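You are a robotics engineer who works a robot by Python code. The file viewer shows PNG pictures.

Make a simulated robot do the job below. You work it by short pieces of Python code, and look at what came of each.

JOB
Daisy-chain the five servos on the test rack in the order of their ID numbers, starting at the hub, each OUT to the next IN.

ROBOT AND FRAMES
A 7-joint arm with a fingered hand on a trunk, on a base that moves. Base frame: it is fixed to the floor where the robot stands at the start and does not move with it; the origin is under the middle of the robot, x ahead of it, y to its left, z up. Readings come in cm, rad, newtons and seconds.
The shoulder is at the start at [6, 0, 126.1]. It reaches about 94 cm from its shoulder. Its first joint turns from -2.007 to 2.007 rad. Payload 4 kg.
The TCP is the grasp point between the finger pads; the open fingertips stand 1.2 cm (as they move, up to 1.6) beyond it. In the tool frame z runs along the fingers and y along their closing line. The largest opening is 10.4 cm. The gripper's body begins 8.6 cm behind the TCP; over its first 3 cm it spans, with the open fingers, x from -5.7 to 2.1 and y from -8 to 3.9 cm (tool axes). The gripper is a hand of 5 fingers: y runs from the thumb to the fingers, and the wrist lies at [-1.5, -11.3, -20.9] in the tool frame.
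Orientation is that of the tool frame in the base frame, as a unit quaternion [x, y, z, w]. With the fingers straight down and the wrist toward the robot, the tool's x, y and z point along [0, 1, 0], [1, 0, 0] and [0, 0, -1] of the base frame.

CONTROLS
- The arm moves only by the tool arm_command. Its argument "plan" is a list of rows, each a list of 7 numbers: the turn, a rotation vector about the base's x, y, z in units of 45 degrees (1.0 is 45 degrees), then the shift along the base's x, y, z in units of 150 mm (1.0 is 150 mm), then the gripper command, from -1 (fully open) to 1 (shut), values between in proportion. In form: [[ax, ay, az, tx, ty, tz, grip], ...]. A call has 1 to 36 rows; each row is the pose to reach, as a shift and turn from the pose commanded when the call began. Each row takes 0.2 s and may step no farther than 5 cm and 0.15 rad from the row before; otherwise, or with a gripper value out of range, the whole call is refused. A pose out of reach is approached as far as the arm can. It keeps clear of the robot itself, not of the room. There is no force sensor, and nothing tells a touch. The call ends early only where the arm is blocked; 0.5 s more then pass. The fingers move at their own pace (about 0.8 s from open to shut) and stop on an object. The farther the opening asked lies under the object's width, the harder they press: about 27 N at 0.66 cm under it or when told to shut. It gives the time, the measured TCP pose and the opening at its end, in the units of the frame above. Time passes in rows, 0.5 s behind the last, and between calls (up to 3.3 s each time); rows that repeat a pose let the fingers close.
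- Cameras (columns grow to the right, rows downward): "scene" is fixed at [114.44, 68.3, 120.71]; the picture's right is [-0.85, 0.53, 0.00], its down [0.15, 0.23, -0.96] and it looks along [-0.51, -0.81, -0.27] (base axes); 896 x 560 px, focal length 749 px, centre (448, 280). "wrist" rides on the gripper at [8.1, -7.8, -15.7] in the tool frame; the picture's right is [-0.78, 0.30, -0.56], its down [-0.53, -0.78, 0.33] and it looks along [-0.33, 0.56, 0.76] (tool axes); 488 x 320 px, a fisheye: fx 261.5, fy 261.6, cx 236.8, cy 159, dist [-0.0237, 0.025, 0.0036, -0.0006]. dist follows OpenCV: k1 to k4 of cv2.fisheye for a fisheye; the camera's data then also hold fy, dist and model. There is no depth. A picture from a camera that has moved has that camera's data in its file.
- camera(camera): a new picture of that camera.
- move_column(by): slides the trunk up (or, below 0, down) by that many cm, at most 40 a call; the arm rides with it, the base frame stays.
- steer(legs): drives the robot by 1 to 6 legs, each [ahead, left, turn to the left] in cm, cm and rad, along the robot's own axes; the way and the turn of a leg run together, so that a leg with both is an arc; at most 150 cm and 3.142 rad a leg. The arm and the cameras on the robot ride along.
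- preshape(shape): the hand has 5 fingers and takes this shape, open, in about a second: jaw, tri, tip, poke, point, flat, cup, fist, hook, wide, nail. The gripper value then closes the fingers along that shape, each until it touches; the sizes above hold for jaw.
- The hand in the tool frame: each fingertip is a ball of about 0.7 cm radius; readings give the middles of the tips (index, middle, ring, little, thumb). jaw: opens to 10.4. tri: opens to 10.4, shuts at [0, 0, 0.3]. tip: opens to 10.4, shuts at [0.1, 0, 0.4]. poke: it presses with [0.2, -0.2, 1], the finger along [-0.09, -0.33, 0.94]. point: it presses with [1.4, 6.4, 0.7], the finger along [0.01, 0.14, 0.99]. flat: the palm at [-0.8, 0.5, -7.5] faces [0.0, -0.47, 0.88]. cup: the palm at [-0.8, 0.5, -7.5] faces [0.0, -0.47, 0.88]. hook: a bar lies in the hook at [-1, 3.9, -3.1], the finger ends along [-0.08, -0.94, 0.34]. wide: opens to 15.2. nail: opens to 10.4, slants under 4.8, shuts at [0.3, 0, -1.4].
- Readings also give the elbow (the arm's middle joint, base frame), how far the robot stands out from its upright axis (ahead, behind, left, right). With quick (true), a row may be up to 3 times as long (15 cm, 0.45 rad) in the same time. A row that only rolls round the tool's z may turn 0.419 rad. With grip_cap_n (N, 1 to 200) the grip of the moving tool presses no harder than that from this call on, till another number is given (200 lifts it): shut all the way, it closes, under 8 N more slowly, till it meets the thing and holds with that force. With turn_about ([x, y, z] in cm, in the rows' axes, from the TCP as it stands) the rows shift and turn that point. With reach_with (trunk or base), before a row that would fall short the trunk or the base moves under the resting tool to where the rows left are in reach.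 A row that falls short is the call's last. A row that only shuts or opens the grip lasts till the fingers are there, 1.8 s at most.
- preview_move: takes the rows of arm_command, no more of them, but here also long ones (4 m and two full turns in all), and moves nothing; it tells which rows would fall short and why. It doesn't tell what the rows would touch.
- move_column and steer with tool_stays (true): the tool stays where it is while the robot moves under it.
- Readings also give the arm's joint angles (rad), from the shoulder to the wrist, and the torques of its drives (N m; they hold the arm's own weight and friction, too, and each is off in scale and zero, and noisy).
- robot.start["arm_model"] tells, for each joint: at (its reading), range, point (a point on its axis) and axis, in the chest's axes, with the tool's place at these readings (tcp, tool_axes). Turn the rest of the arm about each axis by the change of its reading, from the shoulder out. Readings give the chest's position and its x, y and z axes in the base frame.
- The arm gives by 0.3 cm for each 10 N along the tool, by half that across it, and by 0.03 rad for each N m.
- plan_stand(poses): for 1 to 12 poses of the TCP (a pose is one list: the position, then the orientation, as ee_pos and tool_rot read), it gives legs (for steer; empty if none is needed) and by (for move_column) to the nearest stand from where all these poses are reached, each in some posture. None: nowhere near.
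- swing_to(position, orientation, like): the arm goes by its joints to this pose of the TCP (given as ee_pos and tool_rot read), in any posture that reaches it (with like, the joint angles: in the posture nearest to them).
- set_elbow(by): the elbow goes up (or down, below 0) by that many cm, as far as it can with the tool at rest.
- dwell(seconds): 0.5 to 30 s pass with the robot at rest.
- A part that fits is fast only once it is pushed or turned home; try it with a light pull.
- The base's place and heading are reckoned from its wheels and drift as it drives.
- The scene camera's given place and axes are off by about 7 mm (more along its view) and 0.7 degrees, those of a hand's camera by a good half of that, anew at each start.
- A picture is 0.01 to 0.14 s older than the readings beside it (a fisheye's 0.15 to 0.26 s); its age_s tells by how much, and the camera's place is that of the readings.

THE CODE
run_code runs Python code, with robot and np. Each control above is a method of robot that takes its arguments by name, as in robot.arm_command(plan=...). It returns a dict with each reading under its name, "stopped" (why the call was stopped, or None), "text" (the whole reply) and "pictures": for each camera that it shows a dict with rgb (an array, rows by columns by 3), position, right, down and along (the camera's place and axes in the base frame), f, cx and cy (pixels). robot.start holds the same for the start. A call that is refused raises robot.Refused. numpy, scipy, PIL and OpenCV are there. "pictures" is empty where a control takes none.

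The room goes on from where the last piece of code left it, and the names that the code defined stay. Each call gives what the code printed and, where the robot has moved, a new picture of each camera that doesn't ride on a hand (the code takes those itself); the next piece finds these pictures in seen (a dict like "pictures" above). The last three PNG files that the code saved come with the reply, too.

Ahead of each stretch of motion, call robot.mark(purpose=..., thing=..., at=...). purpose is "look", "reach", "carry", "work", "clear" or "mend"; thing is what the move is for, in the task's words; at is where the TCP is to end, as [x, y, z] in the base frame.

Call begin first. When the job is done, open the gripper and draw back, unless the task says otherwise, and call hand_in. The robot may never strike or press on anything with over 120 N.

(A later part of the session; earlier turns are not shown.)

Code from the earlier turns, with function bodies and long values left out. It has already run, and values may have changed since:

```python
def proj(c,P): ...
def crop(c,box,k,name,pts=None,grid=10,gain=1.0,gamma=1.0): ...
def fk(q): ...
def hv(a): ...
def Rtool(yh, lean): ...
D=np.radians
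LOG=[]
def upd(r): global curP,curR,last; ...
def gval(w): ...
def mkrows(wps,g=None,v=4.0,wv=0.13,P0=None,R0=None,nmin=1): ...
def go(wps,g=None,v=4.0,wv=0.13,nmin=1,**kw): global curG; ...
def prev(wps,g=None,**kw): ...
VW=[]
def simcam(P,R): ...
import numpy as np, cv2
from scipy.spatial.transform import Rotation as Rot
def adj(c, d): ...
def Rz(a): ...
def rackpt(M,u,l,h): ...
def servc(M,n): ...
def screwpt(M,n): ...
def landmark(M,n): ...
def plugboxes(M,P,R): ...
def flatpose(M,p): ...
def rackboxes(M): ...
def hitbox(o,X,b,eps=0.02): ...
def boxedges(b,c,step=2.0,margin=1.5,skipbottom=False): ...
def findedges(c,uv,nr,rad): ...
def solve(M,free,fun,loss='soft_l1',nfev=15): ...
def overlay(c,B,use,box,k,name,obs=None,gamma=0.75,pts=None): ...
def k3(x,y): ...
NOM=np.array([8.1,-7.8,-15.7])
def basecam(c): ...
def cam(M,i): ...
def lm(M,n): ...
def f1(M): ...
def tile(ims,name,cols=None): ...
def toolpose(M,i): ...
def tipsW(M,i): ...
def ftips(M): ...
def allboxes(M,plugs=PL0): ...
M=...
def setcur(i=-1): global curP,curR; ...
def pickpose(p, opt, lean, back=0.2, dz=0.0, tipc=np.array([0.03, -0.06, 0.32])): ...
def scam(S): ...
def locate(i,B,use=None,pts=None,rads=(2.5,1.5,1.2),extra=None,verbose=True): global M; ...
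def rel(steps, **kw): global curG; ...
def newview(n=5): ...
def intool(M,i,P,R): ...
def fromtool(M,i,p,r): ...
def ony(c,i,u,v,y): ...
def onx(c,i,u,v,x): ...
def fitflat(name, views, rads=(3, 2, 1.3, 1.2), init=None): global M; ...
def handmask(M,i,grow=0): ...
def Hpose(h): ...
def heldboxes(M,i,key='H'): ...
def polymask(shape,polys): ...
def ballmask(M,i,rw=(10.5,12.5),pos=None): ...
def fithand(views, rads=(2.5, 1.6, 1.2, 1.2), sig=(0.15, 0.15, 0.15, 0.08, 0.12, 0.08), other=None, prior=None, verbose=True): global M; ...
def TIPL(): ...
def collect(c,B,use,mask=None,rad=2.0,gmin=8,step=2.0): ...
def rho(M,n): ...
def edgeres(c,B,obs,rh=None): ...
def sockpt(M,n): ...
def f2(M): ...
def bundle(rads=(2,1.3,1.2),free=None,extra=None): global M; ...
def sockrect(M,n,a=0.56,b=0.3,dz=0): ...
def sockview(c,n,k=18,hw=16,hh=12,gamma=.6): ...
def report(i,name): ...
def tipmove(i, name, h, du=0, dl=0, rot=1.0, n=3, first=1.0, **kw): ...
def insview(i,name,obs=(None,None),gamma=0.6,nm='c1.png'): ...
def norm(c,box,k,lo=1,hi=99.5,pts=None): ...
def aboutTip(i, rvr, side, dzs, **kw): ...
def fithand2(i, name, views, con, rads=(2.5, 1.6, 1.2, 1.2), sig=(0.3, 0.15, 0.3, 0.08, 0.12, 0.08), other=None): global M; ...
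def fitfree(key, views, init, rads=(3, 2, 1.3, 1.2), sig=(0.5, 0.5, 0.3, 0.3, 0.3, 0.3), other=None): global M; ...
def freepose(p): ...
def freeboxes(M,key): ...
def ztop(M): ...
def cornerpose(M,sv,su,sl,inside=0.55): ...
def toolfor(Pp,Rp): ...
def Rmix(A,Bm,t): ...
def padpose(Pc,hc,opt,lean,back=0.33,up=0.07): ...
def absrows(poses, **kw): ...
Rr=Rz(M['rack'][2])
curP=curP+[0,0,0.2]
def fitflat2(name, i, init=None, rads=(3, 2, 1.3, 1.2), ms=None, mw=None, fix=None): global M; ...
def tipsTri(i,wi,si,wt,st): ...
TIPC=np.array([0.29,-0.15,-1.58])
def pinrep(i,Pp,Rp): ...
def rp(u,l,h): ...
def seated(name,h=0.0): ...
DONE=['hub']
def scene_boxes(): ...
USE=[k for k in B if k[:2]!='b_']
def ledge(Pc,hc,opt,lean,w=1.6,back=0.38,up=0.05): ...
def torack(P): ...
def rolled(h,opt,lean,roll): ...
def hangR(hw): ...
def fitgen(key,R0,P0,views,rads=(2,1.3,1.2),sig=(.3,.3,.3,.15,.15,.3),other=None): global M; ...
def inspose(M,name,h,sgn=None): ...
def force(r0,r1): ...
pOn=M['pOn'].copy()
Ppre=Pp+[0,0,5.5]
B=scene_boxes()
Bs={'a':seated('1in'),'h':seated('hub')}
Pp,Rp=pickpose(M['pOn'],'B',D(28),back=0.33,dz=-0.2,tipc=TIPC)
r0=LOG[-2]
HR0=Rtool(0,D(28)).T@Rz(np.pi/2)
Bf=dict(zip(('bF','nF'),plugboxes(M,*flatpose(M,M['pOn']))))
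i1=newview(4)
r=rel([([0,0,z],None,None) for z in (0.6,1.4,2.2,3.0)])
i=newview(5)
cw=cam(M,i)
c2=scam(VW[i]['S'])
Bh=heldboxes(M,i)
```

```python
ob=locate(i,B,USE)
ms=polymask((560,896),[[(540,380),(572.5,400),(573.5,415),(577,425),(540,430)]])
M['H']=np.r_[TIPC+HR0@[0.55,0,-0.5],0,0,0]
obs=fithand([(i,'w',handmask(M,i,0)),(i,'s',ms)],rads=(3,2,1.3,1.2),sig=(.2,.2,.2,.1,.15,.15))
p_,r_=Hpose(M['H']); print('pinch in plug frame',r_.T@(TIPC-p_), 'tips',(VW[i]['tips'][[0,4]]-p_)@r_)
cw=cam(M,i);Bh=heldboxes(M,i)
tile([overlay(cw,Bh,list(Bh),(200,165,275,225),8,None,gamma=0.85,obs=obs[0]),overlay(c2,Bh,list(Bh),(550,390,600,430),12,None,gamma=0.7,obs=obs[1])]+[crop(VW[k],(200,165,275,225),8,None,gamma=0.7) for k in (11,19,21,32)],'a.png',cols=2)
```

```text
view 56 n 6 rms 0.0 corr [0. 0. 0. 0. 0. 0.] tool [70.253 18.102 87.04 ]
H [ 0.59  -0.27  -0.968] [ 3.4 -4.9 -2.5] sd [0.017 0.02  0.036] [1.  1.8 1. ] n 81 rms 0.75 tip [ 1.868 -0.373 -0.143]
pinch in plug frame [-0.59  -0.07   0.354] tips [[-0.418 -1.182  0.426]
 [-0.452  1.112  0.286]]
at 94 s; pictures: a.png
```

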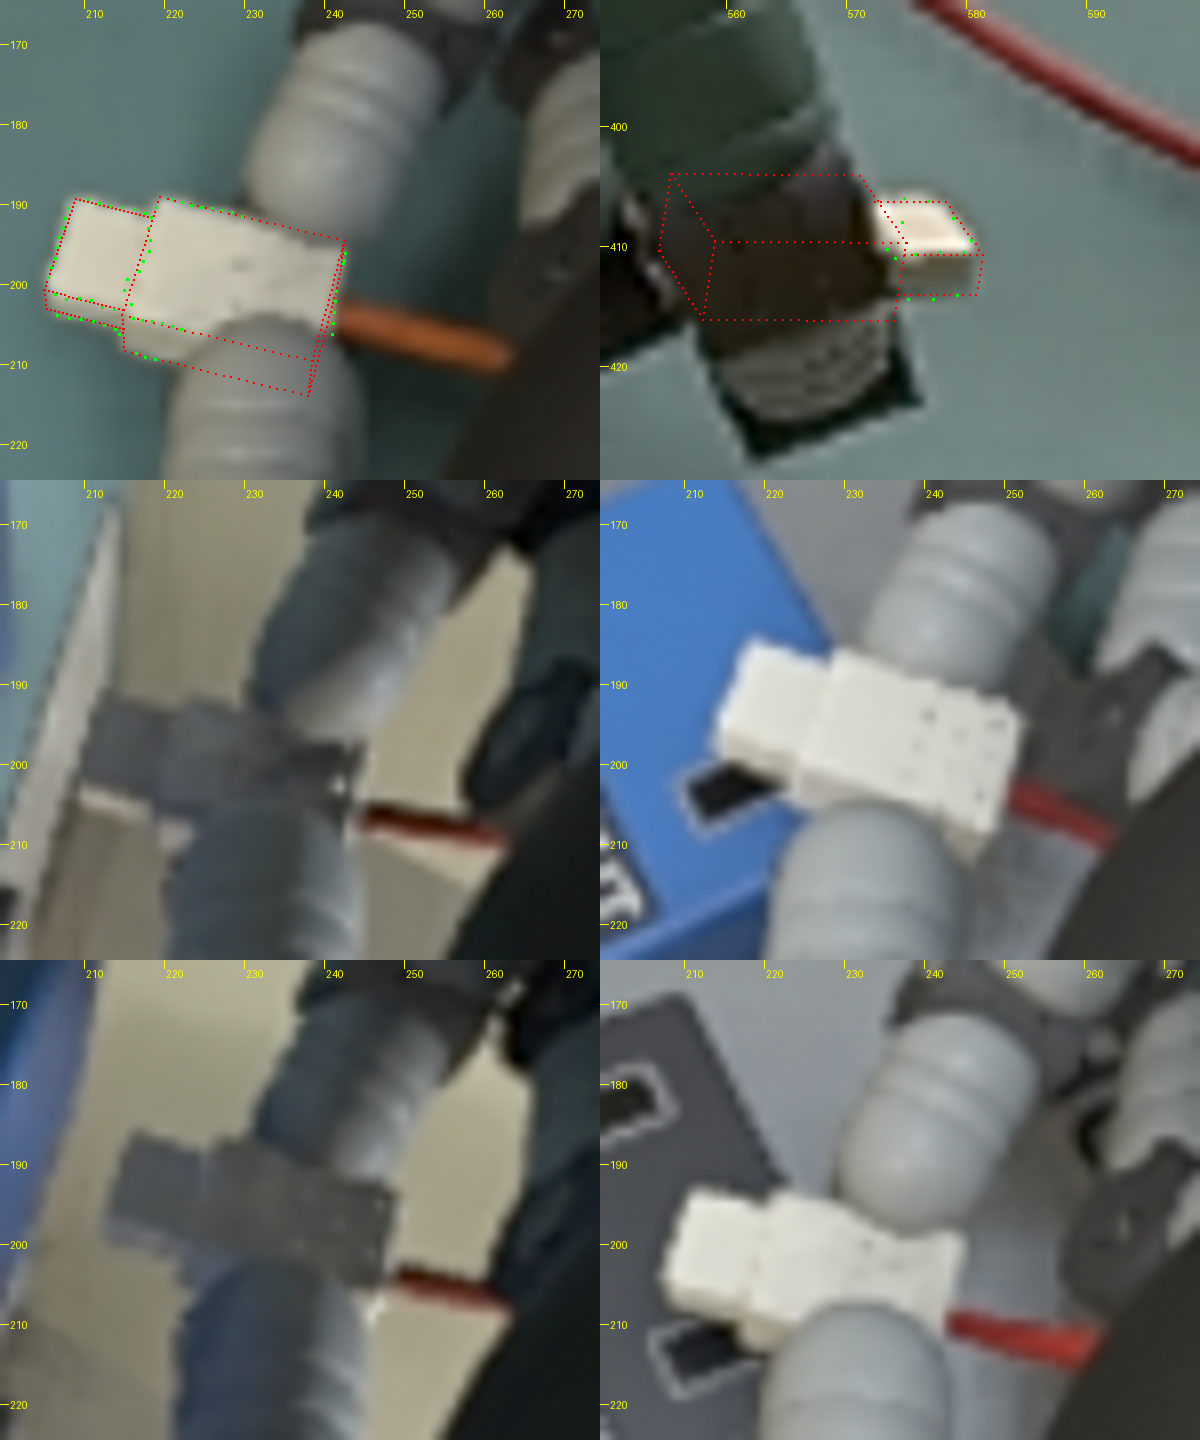

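```python
setcur(i); SGN=np.sign(Hpose(M['H'])[1][1,1])
P1,R1=inspose(M,'1out',0.9)
print('SGN',SGN,'y',Rr.T@R1[:,1],'z',Rr.T@R1[:,2],'lean',np.degrees(np.arccos(-R1[2,2])),'cam',torack(P1+R1@NOM))
HP={'idx':([0.35,1,-1.45],.75),'dip':([0.6,3.1,-1.4],.9),'pip':([1.0,4.3,-3.6],1.0),'thumb':([0.3,-1.3,-1.55],.8),'tip':([0.3,-3.7,-2.0],1.0),'tmp':([0.3,-4.5,-6],1.6),
    'mpip':([-1.0,3.0,-3.2],1.0),'rpip':([-3.0,2.6,-3.9],1.0),'lpip':([-4.7,2.0,-4.9],.9),'mtip':([-0.9,-0.4,-5],.7),'ltip':([-3.6,-0.7,-6.4],.7),'palm':([-1.5,-2,-9.5],4.0),'cam':(list(NOM),2.0),'wrist':([-1.5,-11.3,-20.9],4.5)}
def boxdist(p,b):
    c,R,h=b[:3]; d=np.abs(R.T@(p-c))-h; return np.linalg.norm(np.maximum(d,0))+min(d.max(),0)
print({k:[np.round(x,2) for x in v] for k,v in list(B.items())[:2]})
print(list(B))
```

```text
SGN -1.0 y [0.997 0.028 0.068] z [ 0.061 -0.839 -0.541] lean 57.24857631650441 cam [-12.153  25.423   7.127]
{'plate': [array([79.25, -9.28, 85.43]), array([[ 0.95,  0.31,  0.  ],
       [-0.31,  0.95,  0.  ],
       [ 0.  ,  0.  ,  1.  ]]), array([ 8.4 , 15.89,  0.33])], 'shub': [array([86.73, -0.68, 87.2 ]), array([[ 0.95,  0.31,  0.  ],
       [-0.31,  0.95,  0.  ],
       [ 0.  ,  0.  ,  1.  ]]), array([1.67, 2.3 , 1.44])]}
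['plate', 'shub', 'khub1', 'khub-1', 's4', 'k41', 'k4-1', 's2', 'k21', 'k2-1', 's1', 'k11', 'k1-1', 's5', 'k51', 'k5-1', 's3', 'k31', 'k3-1', 'b_hub', 'b_1in']
at 94 s; pictures: none, as the robot has not moved
```

```python
def clear(P,R,held=True,skip=()):
    out={}
    pts=dict(HP)
    if held:
        p_,r_=Hpose(M['H']); pts['nose']=(p_+r_[:,0]*1.2,0.35); pts['plug']=(p_,0.55)
    for k,(v,rad) in pts.items():
        if k in skip: continue
        w=P+R@np.array(v); d=[(w[2]-M['z0'][0]-rad,'table')]+[(boxdist(w,b)-rad,n) for n,b in B.items()]
        t=torack(w)
        if t[1]<-19.5+rad and t[1]>-50: d.append((((5.3+0.58*(t[2]-0.7))-t[0])*0.865-rad,'poster'))
        elif t[1]>=-19.5+rad: d.append((np.hypot(max(0,((5.3+0.58*(t[2]-0.7))-t[0])*0.865),t[1]+19.5)-rad,'poster'))
        out[k]=min(d)
    return out
def pathclear(wps,held=True,skip=(),top=4,**kw):
    rows=mkrows(wps,**kw); best={}
    for n,r_ in enumerate(rows):
        P=curP+15*np.array(r_[3:6]); R=Rot.from_rotvec(np.array(r_[:3])*np.pi/4).as_matrix()@curR
        for k,(d,o) in clear(P,R,held,skip).items():
            if k not in best or d<best[k][0]: best[k]=(round(float(d),1),o,n+1)
    print('rows',len(rows),sorted(best.items(),key=lambda kv:kv[1][0])[:top+2])
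def attip(tipw,R):
    p_,r_=Hpose(M['H']); return np.array(tipw)-R@(p_+r_[:,0]*TIPL())
Ra=Rmix(curR,R1,0.35); Rb=Rmix(curR,R1,0.8)
wps=[(attip(rp(-13,18.5,8.0),Ra),Ra),(attip(rp(-6.5,10.5,7.5),Rb),Rb),(P1+[0,0,1.0],R1,2.5),(P1,R1,1.0)]
pathclear(wps); prev(wps)
P2,R2=inspose(M,'1out',-0.72); print(sorted(clear(P2,R2,held=False).items(),key=lambda kv:kv[1][0])[:6])
```

```text
rows 17 [('nose', (0.9, 's1', 17)), ('thumb', (1.6, 'b_1in', 17)), ('idx', (1.7, 'b_1in', 17)), ('plug', (1.8, 'b_1in', 17)), ('tip', (2.3, 's1', 17)), ('dip', (2.6, 'b_1in', 17))]
17 every row is in reach
fingertips at the last pose, as now bent (base frame): [[79.5, 0.6, 91.5], [79.0, 3.9, 95.0], [78.6, 3.8, 96.7], [78.2, 3.6, 98.0], [77.3, 1.3, 91.6]]
[('thumb', (np.float64(0.5028601621821887), 's1')), ('idx', (np.float64(0.6128808434198485), 's1')), ('tip', (np.float64(0.9779517424154454), 's1')), ('dip', (np.float64(1.5295168792644942), 's1')), ('mtip', (np.float64(1.916293048960905), 'b_1in')), ('pip', (np.float64(2.3083518704369204), 'shub'))]
at 94 s; pictures: scene
```

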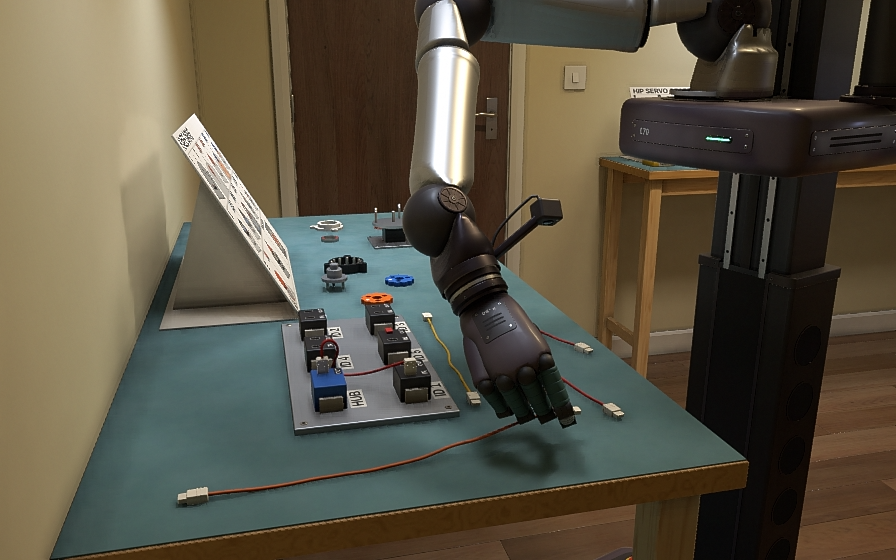

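```python
robot.mark(purpose='carry',thing='near plug of the orange cable to OUT of servo ID 1',at=[float(x) for x in P1])
r=go(wps)
i=newview(2); i=newview(5); ob=locate(i,B,USE)
cw=cam(M,i); c2=scam(VW[i]['S']); H0=M['H'].copy()
obs=fithand([(i,'w',handmask(M,i,0))],rads=(2.5,1.6,1.2,1.2),sig=(.1,.1,.1,.06,.12,.06),other={k:B[k] for k in ['b_1in']})
report(i,'1out'); Bh=heldboxes(M,i); p_,r_=Hpose(M['H']); print('pinch in plug frame',r_.T@(TIPC-p_))
Bq={**B,**Bh}
tile([overlay(cw,Bq,['bH','nH','s1','b_1in'],(170,160,270,240),8,None,gamma=0.6,obs=obs[0]),crop(cw,(170,160,270,240),8,None,gamma=0.6)],'a.png')
crop(cw,(0,0,488,320),2,'b.png',gamma=0.7,grid=0)
```

```text
t 98.3 stopped None pos [78.33, -0.46, 91.07] rot [0.71, 0.516, -0.363, 0.312] w 0.67 tips [0.4, 0.85, -1.39] [0.32, -1.34, -1.52]
  q [-1.215, 1.841, -1.154, 1.511, 0.389, 0.621, 0.59] tau [-0.14, -16.83, -8.19, 2.62, -0.63, 0.07, -0.06] elbow [42.17, 31.58, 117.37] chest [24.14, 0.32, 126.45]
  rows 17 err [ 0.19 -0.02  0.01] [ 0.03 -0.04  0.4 ]
view 58 n 561 rms 0.86 corr [ 0.001 -0.095  0.006 -0.001  0.003 -0.   ] tool [78.406 -0.374 91.014]
H [ 0.573 -0.261 -0.759] [ 4.9 -0.3 -0.8] sd [0.04  0.044 0.094] [1.1 2.2 1.1] n 58 rms 0.72 tip [ 1.915 -0.341 -0.039]
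tip - socket (u,l,h) [0.266 0.082 0.762] axis tilt u,l [0.8 4.6] yaw -1.7
pinch in plug frame [-0.642 -0.037  0.594]
at 98 s; pictures: scene, a.png, b.png
```

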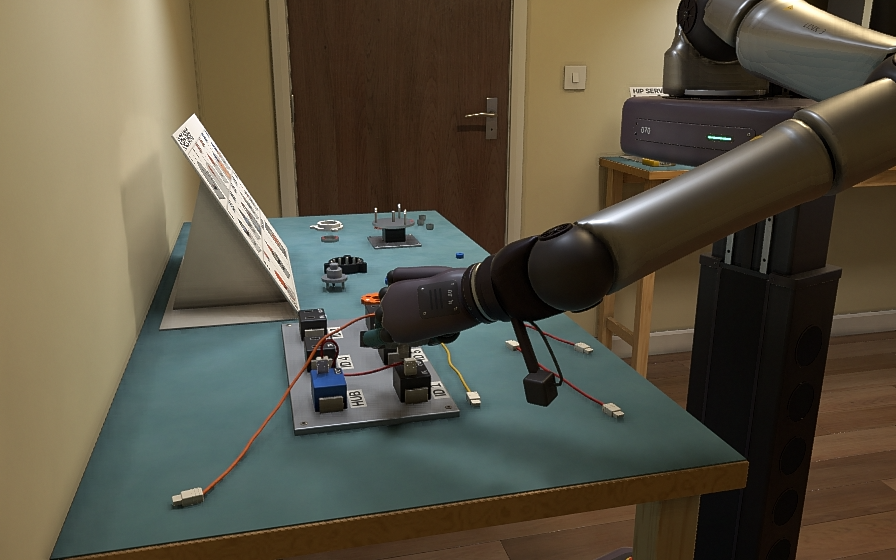

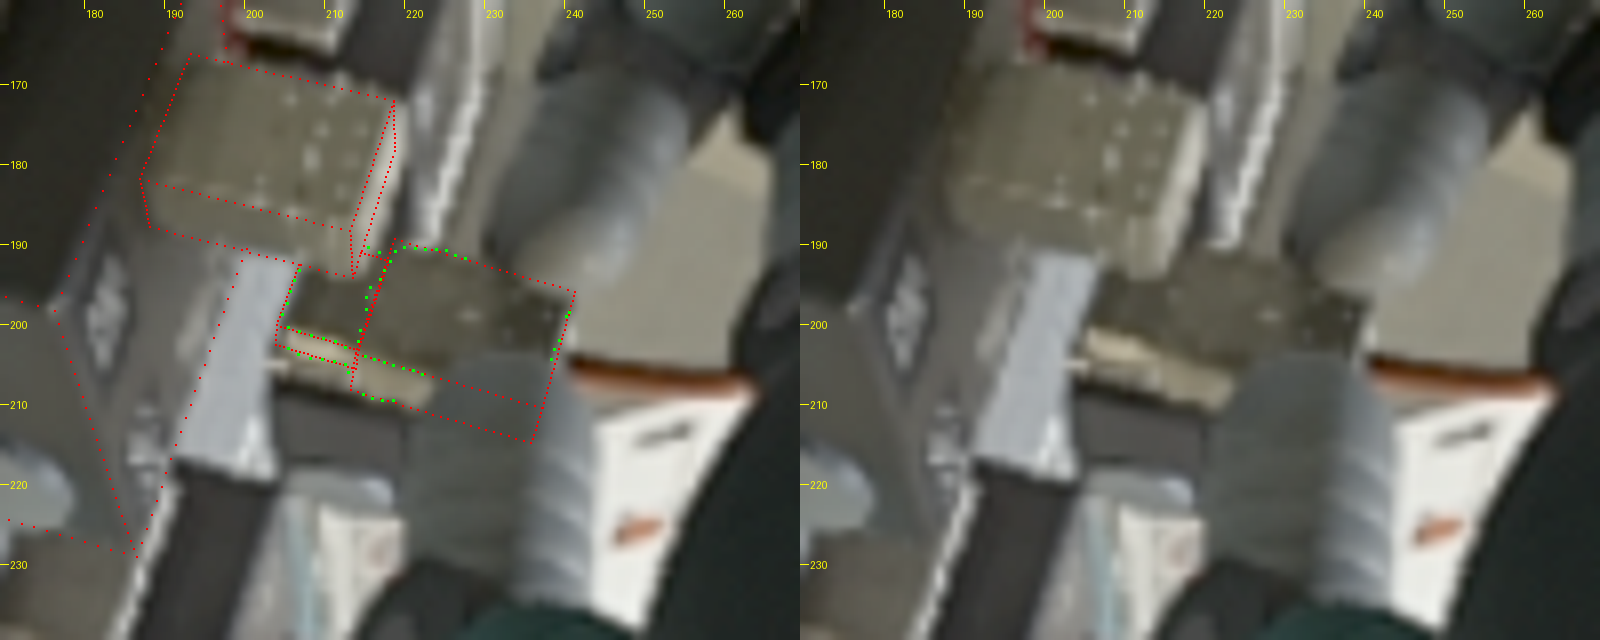

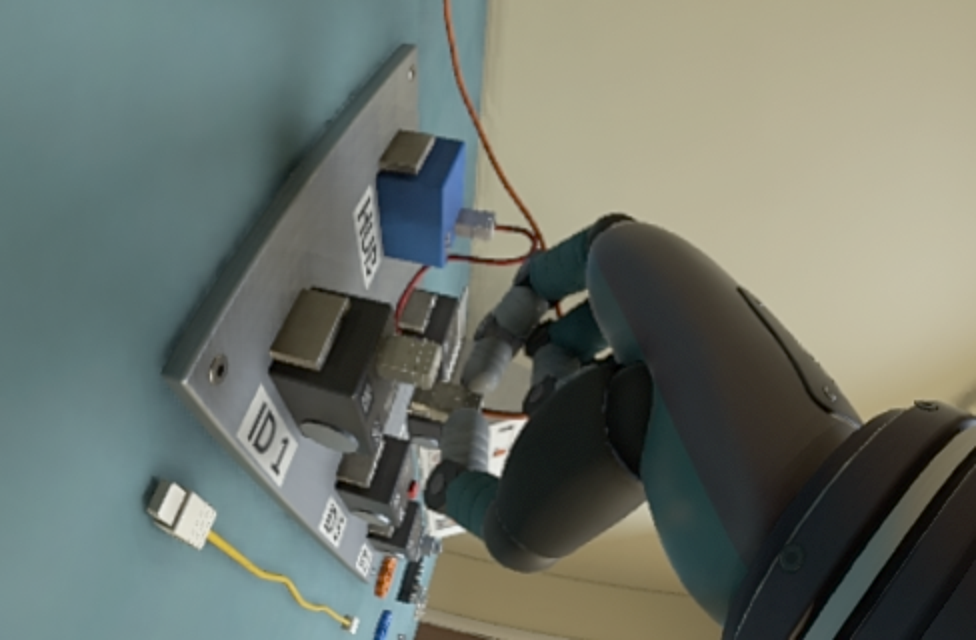

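```python
setcur(i)
r=tipmove(i,'1out',0.2,n=3,rot=0.8)
i=newview(2); i=newview(5); ob=locate(i,B,USE)
cw=cam(M,i); c2=scam(VW[i]['S'])
obs=fithand([(i,'w',handmask(M,i,0))],rads=(1.6,1.2,1.2),sig=(.06,.04,.06,.04,.06,.04),other={k:B[k] for k in ['b_1in']})
report(i,'1out'); Bh=heldboxes(M,i); p_,r_=Hpose(M['H']); print('pinch in plug frame',r_.T@(TIPC-p_))
def sockpts(n):
    s=sockpt(M,n); return [s+Rr@[a*0.49,b*0.225,0] for a in(-1,1) for b in (-1,1)]
Bq={**B,**Bh}
tile([overlay(cw,Bq,['bH','nH','s1','b_1in'],(185,175,255,230),11,None,gamma=0.6,obs=obs[0],pts=proj(cw,sockpts('1out'))),crop(cw,(185,175,255,230),11,None,gamma=0.6)],'a.png')
```

```text
shift [-0.278  0.004 -0.562] turn [-3.3  1.7  1.3]
t 99.6 stopped None pos [78.01, -0.31, 90.7] rot [0.689, 0.516, -0.387, 0.33] w 0.67 tips [0.4, 0.85, -1.39] [0.32, -1.34, -1.52]
  q [-1.203, 1.824, -1.096, 1.485, 0.209, 0.639, 0.689] tau [-0.17, -16.41, -8.26, 1.93, -0.72, 0.41, -0.04] elbow [42.19, 31.66, 117.65] chest [24.22, 0.33, 126.49]
view 60 n 557 rms 0.99 corr [ 0.174 -0.006  0.097  0.    -0.001  0.009] tool [78.088 -0.362 90.715]
H [ 0.573 -0.238 -0.779] [ 4.2 -2.4 -1.3] sd [0.021 0.025 0.049] [1.1 2.  1.1] n 67 rms 1.01 tip [ 1.887 -0.323 -0.01 ]
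tip - socket (u,l,h) [-0.049 -0.149  0.414] axis tilt u,l [ 0.4 -1. ] yaw 0.3
pinch in plug frame [-0.653 -0.023  0.551]
at 100 s; pictures: scene, a.png
```

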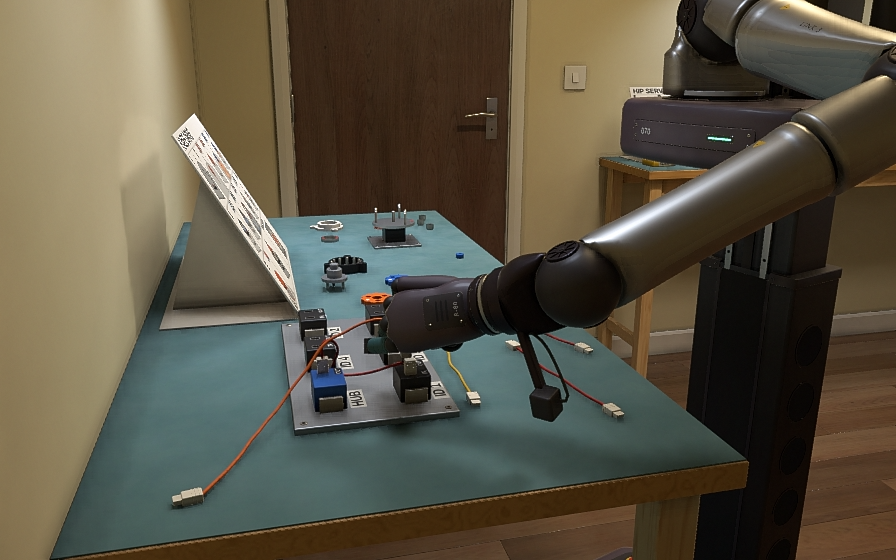

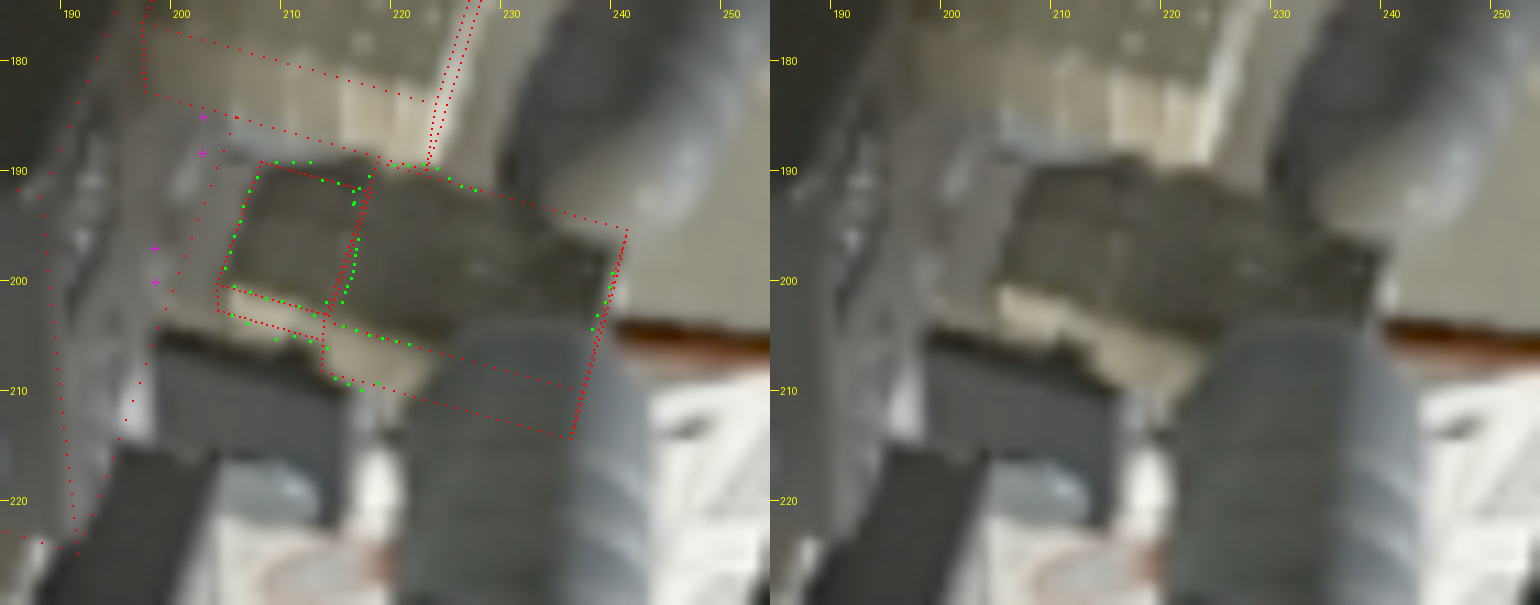

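```python
robot.mark(purpose='work',thing='push the orange plug into OUT of servo ID 1',at=[float(x) for x in curP-[0,0,1.2]])
lat=Rr@[0.03,0.12,0]; r0=LOG[-1]
r=rel([(lat+[0,0,-z],None,None) for z in (0.12,0.35,0.6,0.85)])
print(force(r0,LOG[-1]))
def look_ins(name,box=(185,175,255,230),fit=True,other=None,sig=(.15,.06,.1,.04,.1,.04)):
    global i,cw,c2,obs
    i=newview(2); i=newview(5); ob=locate(i,B,USE)
    cw=cam(M,i); c2=scam(VW[i]['S']); obs=[None]
    if fit: obs=fithand([(i,'w',handmask(M,i,0))],rads=(2.5,1.6,1.2,1.2),sig=sig,other=B)
    report(i,name); Bh=heldboxes(M,i); p_,r_=Hpose(M['H']); print('pinch in plug frame',r_.T@(TIPC-p_))
    Bq={**B,**Bh}; k=770/(box[2]-box[0])
    tile([overlay(cw,Bq,list(Bh)+[n for n in B if n[0] in 'sb'],box,k,None,gamma=0.6,obs=obs[0],pts=proj(cw,sockpts(name))),crop(cw,box,k,None,gamma=0.6)],'a.png')
look_ins('1out')
```

```text
t 101.0 stopped None pos [78.04, -0.41, 89.97] rot [0.689, 0.516, -0.387, 0.33] w 0.68 tips [0.4, 0.85, -1.39] [0.22, -1.29, -1.57]
  q [-1.19, 1.822, -1.08, 1.471, 0.176, 0.641, 0.723] tau [0.21, -15.93, -5.07, 1.2, 0.19, -0.03, 0.15] elbow [42.61, 31.58, 117.69] chest [24.03, 0.32, 126.27]
(array([ 1.023, -0.093,  5.967]), np.float64(6.390846604706119))
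view 62 n 520 rms 0.96 corr [-0.081  0.006  0.105  0.001  0.003 -0.001] tool [78.148 -0.352 89.901]
H [ 0.47  -0.22  -0.706] [ 5.  -1.6  2.7] sd [0.041 0.042 0.089] [1.5 3.9 2. ] n 36 rms 1.04 tip [ 1.796 -0.222  0.048]
tip - socket (u,l,h) [ 0.097 -0.226 -0.349] axis tilt u,l [ 3.1 -0.7] yaw -2.2
pinch in plug frame [-0.588 -0.003  0.675]
at 101 s; pictures: scene, a.png
```

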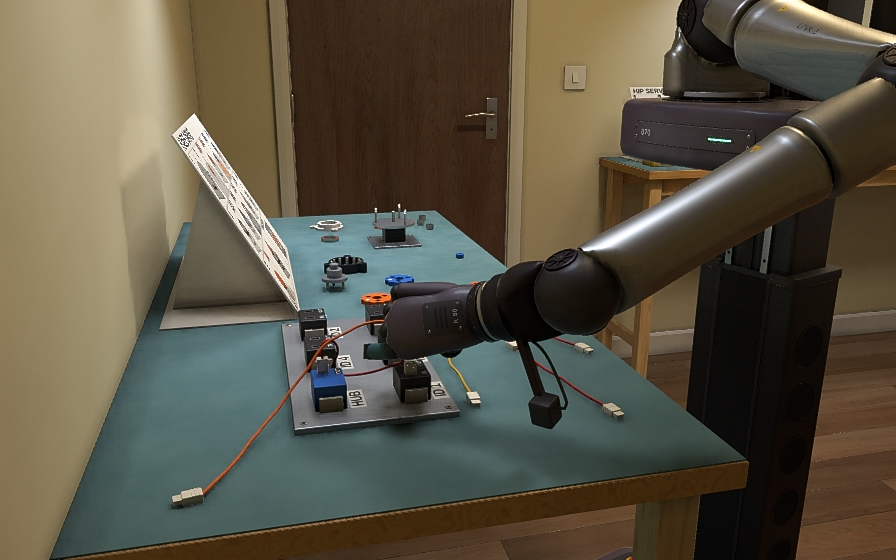

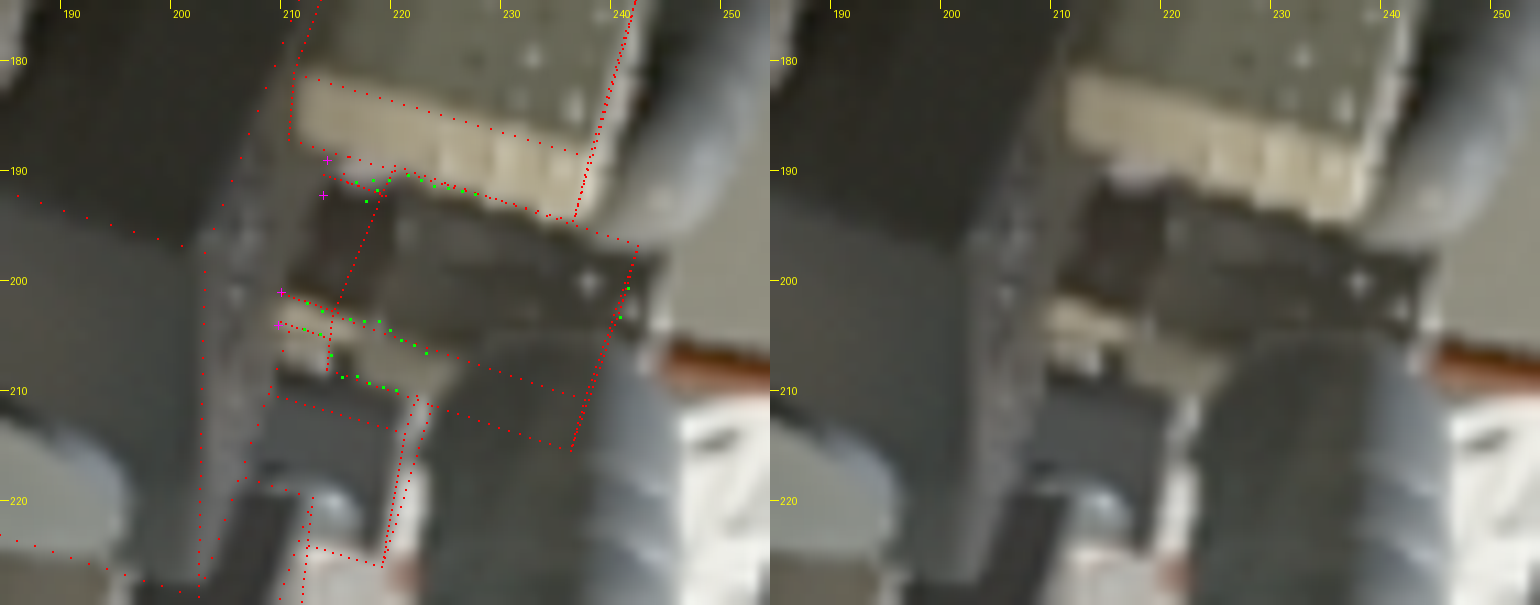

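```python
r=rel([([0,0,-z],None,None) for z in (0.2,0.4,0.55)])
print(force(r0,LOG[-1]))
M['H']=np.r_[M['H'][:3]-0.3*Hpose(M['H'])[1][:,0],M['H'][3:]]
look_ins('1out',box=(195,175,265,230))
```

```text
t 102.0 stopped None pos [78.06, -0.23, 89.44] rot [0.689, 0.516, -0.387, 0.33] w 0.68 tips [0.4, 0.98, -1.47] [0.22, -1.29, -1.57]
  q [-1.182, 1.815, -1.061, 1.463, 0.138, 0.644, 0.756] tau [-0.39, -16.01, -4.27, 0.81, 0.25, -0.23, 0.24] elbow [42.97, 31.53, 117.79] chest [24.1, 0.32, 126.3]
(array([ 1.932, -1.29 ,  6.946]), np.float64(7.93789038925669))
view 64 n 477 rms 0.87 corr [ 0.05   0.057  0.097 -0.     0.005  0.001] tool [78.104 -0.307 89.597]
H [ 0.324 -0.227 -0.849] [ 7.1 -0.5  4.1] sd [0.036 0.035 0.067] [1.5 1.8 1.1] n 48 rms 0.81 tip [ 1.665 -0.219 -0.122]
tip - socket (u,l,h) [ 0.034 -0.114 -0.459] axis tilt u,l [3.6 0.4] yaw -4.8
pinch in plug frame [-0.378  0.012  0.631]
at 102 s; pictures: scene, a.png
```

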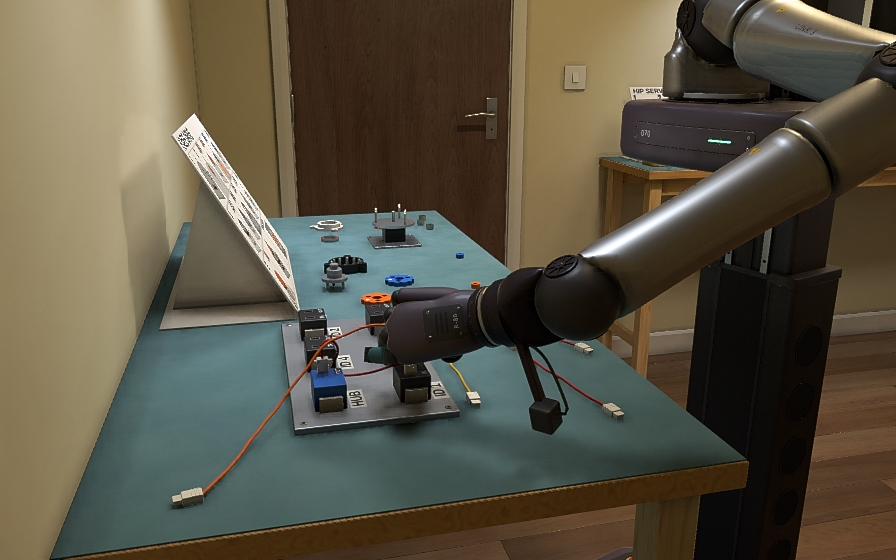

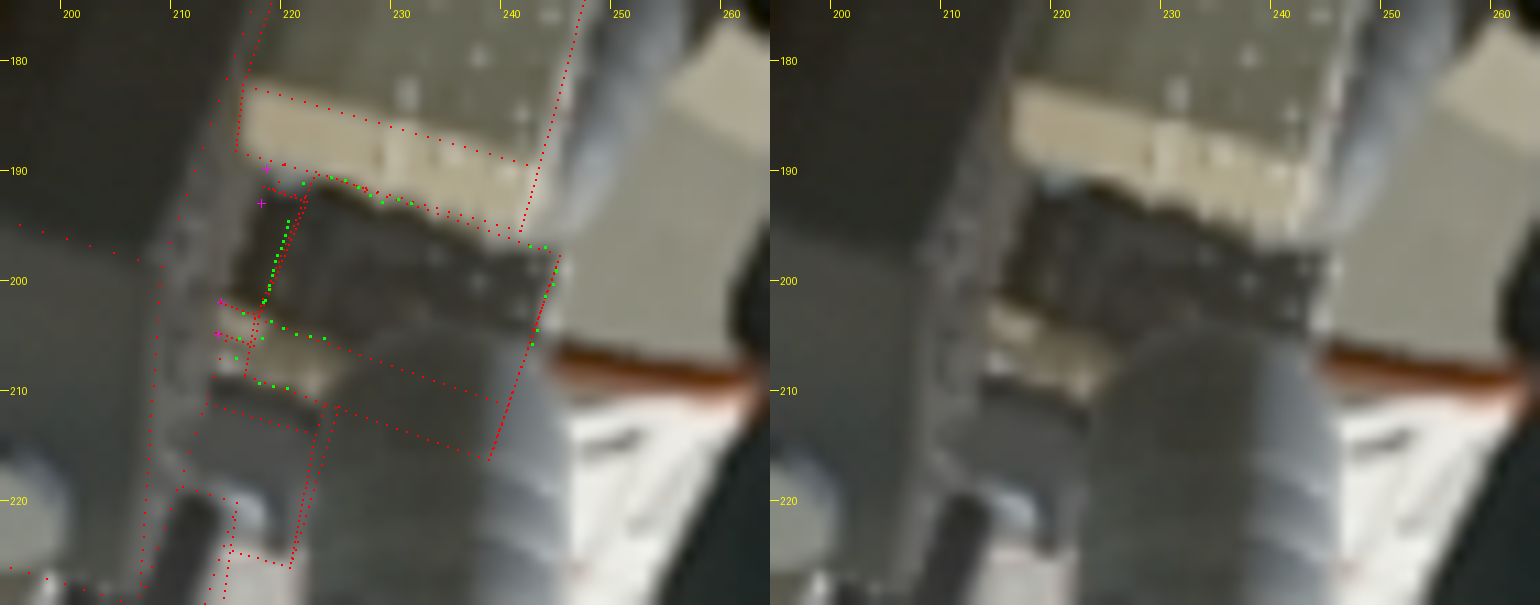

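```python
r=rel([([0,0,-z],None,None) for z in (0.25,0.5,0.75)])
print(force(r0,LOG[-1]))
M['H']=np.r_[M['H'][:3]-0.15*Hpose(M['H'])[1][:,0],M['H'][3:]]
look_ins('1out',box=(200,175,270,230))
```

```text
t 103.1 stopped None pos [78.06, -0.02, 88.98] rot [0.689, 0.516, -0.386, 0.332] w 0.68 tips [0.35, 0.99, -1.26] [-0.13, -1.21, -1.67]
  q [-1.171, 1.82, -1.047, 1.442, 0.108, 0.649, 0.791] tau [0.76, -13.65, -2.26, 0.62, 0.82, -0.52, 0.22] elbow [42.98, 31.25, 117.73] chest [24.01, 0.4, 126.39]
(array([ 0.859,  1.538, 12.935]), np.float64(13.062312533861904))
view 66 n 450 rms 0.86 corr [ 0.061 -0.029  0.076  0.     0.    -0.001] tool [78.201 -0.123 88.961]
H [ 0.089 -0.264 -0.882] [ 3.2 -0.7  2.8] sd [0.088 0.044 0.088] [2.4 4.4 2. ] n 17 rms 0.66 tip [ 1.425 -0.239 -0.148]
tip - socket (u,l,h) [ 0.04   0.    -0.872] axis tilt u,l [4.2 0.3] yaw -0.7
pinch in plug frame [-0.158 -0.064  0.715]
at 103 s; pictures: scene, a.png
```

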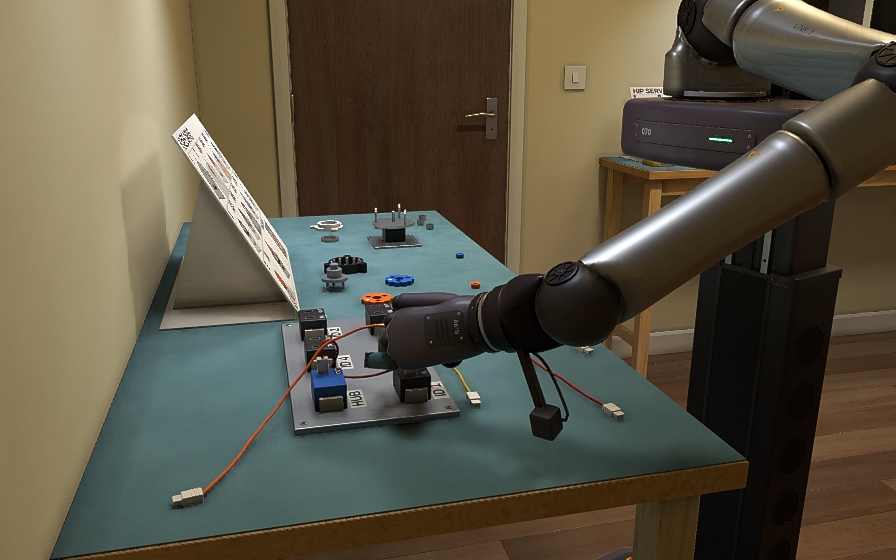

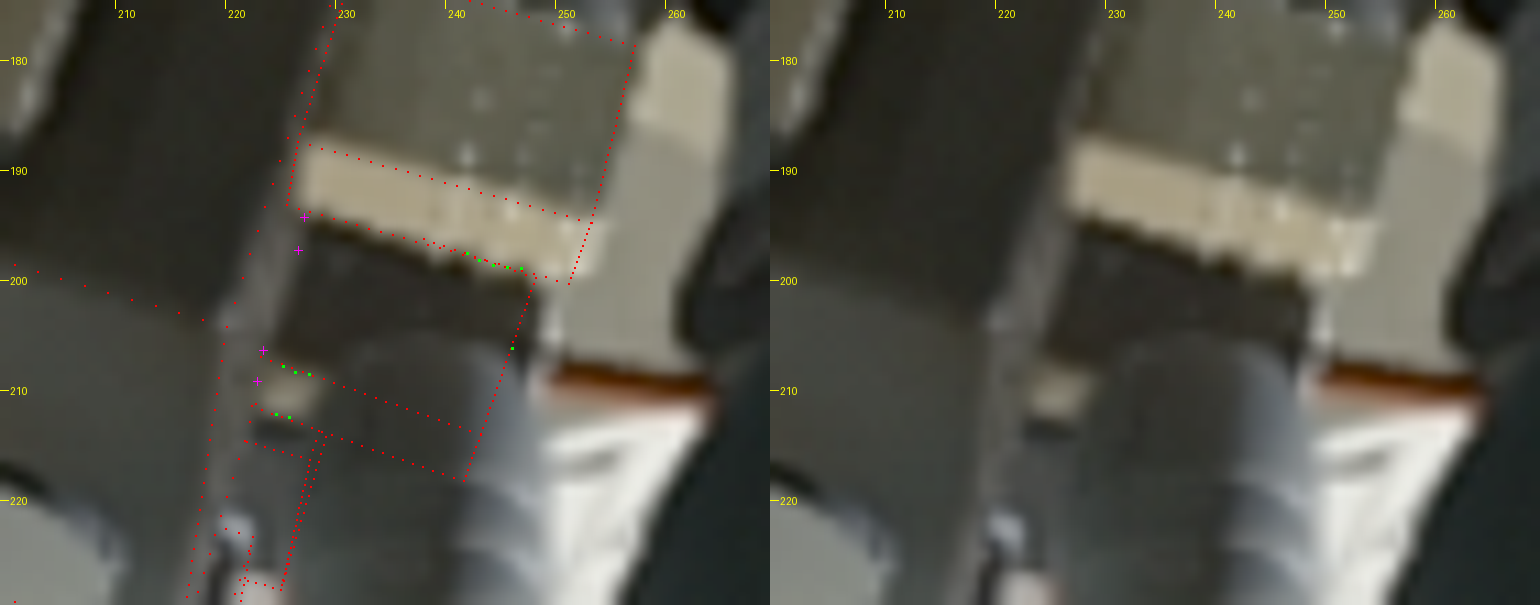

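```python
DONE.append('1out'); B=scene_boxes()
def handview(k,half=55,kz=7):
    c=scam(VW[k]['S']); P,R=toolpose(M,k); a=proj(c,P+R@[0,0,-3])[0]
    pts=proj(c,[P+R@np.array(v[0]) for n,v in HP.items() if n not in('cam','wrist','palm')])
    return crop(c,(int(a[0]-half),int(a[1]-half*.8),int(a[0]+half),int(a[1]+half*.8)),kz,None,pts=pts,gamma=0.6)
for k in (28,30,31,32,33,34): print(k,'S' in VW[k], np.degrees(np.arctan2(VW[k]['R'][1,1],VW[k]['R'][0,1])).round(0))
tile([handview(k) for k in (28,31,32,56)],'a.png',cols=2)
```

```text
28 True 5.0
30 True 6.0
31 True 6.0
32 True 27.0
33 True 27.0
34 True 85.0
at 103 s; pictures: a.png
```

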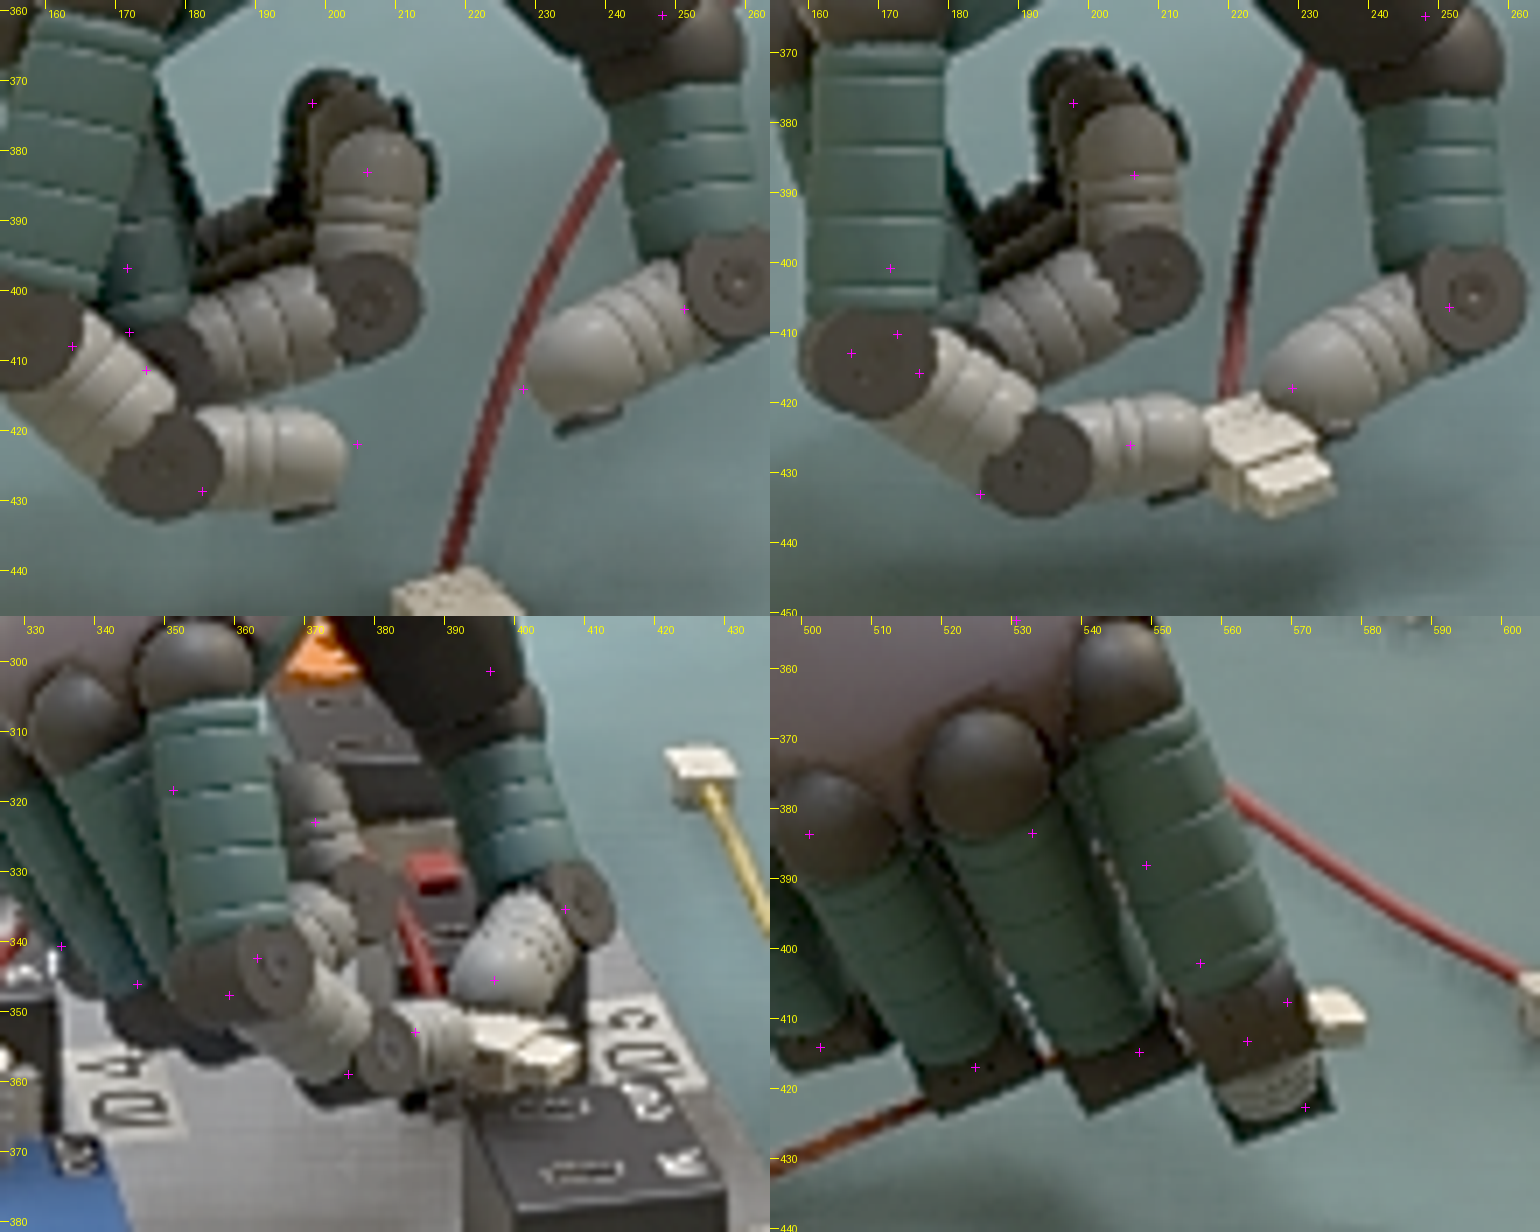

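```python
HP.update({'dip':([0.55,2.7,-1.45],.8),'tip':([0.3,-4.0,-2.7],.9),'pip':([1.0,4.4,-3.5],.9),'mpip':([-1.0,3.0,-2.9],.9),'mdip':([-0.9,-0.3,-3.3],.8),'rpip':([-2.9,2.7,-3.4],.9),'lpip':([-4.6,1.8,-4.6],.85)})
def pickA(p,lean,back=0.3,dz=-0.22,roll=D(4),opt='A'):
    R=rolled(p[2],opt,lean,roll); pin=np.array([p[0],p[1],M['z0'][0]+0.68+dz])-back*hv(p[2]); return pin-R@TIPC,R
ob=fitflat('Of',[(c2,None)],init=[103.9,9.5,0.0],rads=(4,3,2,1.3,1.2))
Pp,Rp=pickA(M['pOf'],D(40)); print('cam',torack(Pp+Rp@NOM),sorted(clear(Pp,Rp,held=False).items(),key=lambda kv:kv[1][0])[:7])
Ppre,Rpre=pickA(M['pOf'],D(30),dz=5.0)
out=Rr@[0,0.8,0.6]
Pa=curP+[0,0,0.8]+5*out; Rm=Rmix(curR,Rpre,0.55); Pm=rp(5,21,14)
wps=[(Pa,curR,2.5),(Pm,Rm),(Ppre,Rpre)]
pathclear(wps,held=False); prev(wps+[(Pp,Rp)])
```

```text
Of [103.664   9.504  -0.129] -7.4 sd [0.009 0.011 0.013] n 80 rms 0.9
cam [ 3.832 14.677  5.709] [('thumb', (np.float64(-0.4495575148401969), 'table')), ('dip', (np.float64(-0.4072549124433096), 'table')), ('idx', (np.float64(-0.3475965555331726), 'table')), ('tip', (np.float64(0.14090516301099), 'table')), ('pip', (np.float64(0.8893469923840683), 'table')), ('cam', (np.float64(0.8908443003884927), 'shub')), ('mpip', (np.float64(1.6156245134796792), 'table'))]
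rows 16 [('idx', (0.4, 'b_1in', 1)), ('thumb', (0.6, 'b_1in', 1)), ('dip', (1.4, 'b_1in', 1)), ('mdip', (2.3, 'b_1in', 1)), ('tip', (2.9, 's1', 1)), ('mpip', (2.9, 'b_1in', 1))]
18 every row is in reach
fingertips at the last pose, as now bent (base frame): [[103.6, 10.4, 84.8], [101.5, 9.2, 89.1], [102.2, 8.8, 90.7], [102.8, 8.5, 91.8], [103.5, 8.2, 85.2]]
at 103 s; pictures: scene
```

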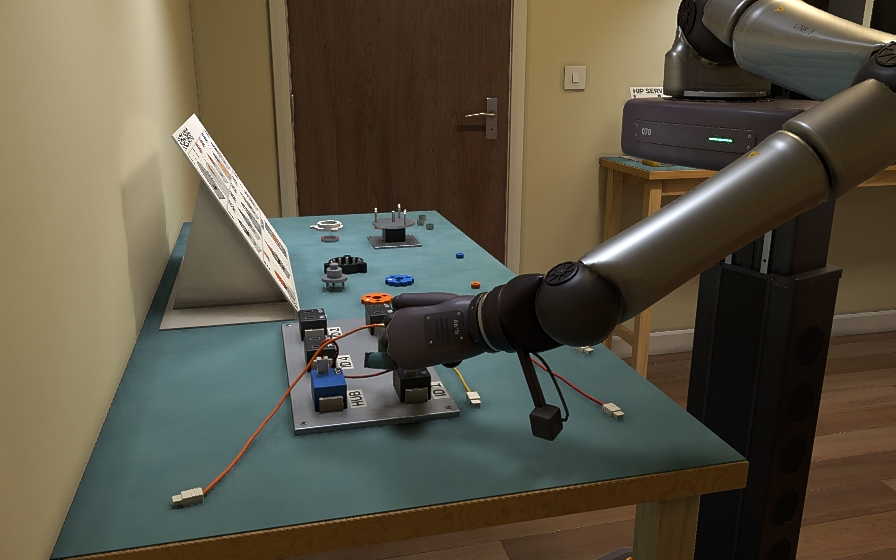

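```python
def release(out,lift=0.7,w=2.3,back=4.5):
    steps=[([0,0,lift*0.75],None,None),([0,0,lift],None,gval(1.5)),([0,0,lift+0.1],None,gval(w)),(np.array([0,0,lift+0.3])+0.8*out,None,None),(np.array([0,0,lift+0.3])+2.5*out,None,None),(np.array([0,0,lift+0.3])+back*out,None,None)]
    return rel(steps)
robot.mark(purpose='clear',thing='orange plug seated in OUT of servo ID 1',at=[float(x) for x in Pa])
r=release(Rr@[0,0.75,0.66])
robot.mark(purpose='reach',thing='far plug of the orange cable',at=[float(x) for x in Pp])
r=go([(Pm,Rm),(Ppre,Rpre)])
i=newview(2); i=newview(5)
fitflat2('Of',i)
cw=cam(M,i); c2=scam(VW[i]['S'])
Bs={'a':seated('1in'),'h':seated('hub'),'c':seated('1out')}
overlay(c2,Bs,list(Bs),(300,320,440,400),8,'a.png',gamma=0.6)
crop(cw,(0,0,488,320),2,'b.png',gamma=0.85,grid=0)
```

```text
t 104.8 stopped None pos [78.99, 2.86, 92.53] rot [0.689, 0.516, -0.388, 0.329] w 2.43 tips [0.22, 1.9, -1.35] [0.38, -1.96, -1.54]
  q [-1.194, 1.733, -1.068, 1.44, 0.084, 0.717, 0.742] tau [-0.23, -17.84, -8.16, 0.73, -0.81, 0.47, 0.05] elbow [42.66, 32.19, 120.52] chest [24.16, 0.28, 126.39]
t 108.4 stopped None pos [104.5, 9.59, 89.37] rot [0.069, 0.964, 0.017, 0.256] w 2.43 tips [0.22, 1.9, -1.35] [0.38, -1.96, -1.54]
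  q [-0.154, 1.595, -0.592, 0.639, -1.382, -0.922, 0.66] tau [0.2, -24.69, -2.1, -6.0, 0.9, -0.39, 0.05] elbow [64.94, 5.45, 125.6] chest [24.24, 0.2, 126.54]
  rows 14 err [ 0.07 -0.05 -0.2 ] [-0.03  0.51  0.29]
Of [103.683   9.536  -0.135] -7.7 n 165 rms 0.78 corr [ 0.049 -0.094  0.322]
at 108 s; pictures: scene, f.png, a.png, b.png
```

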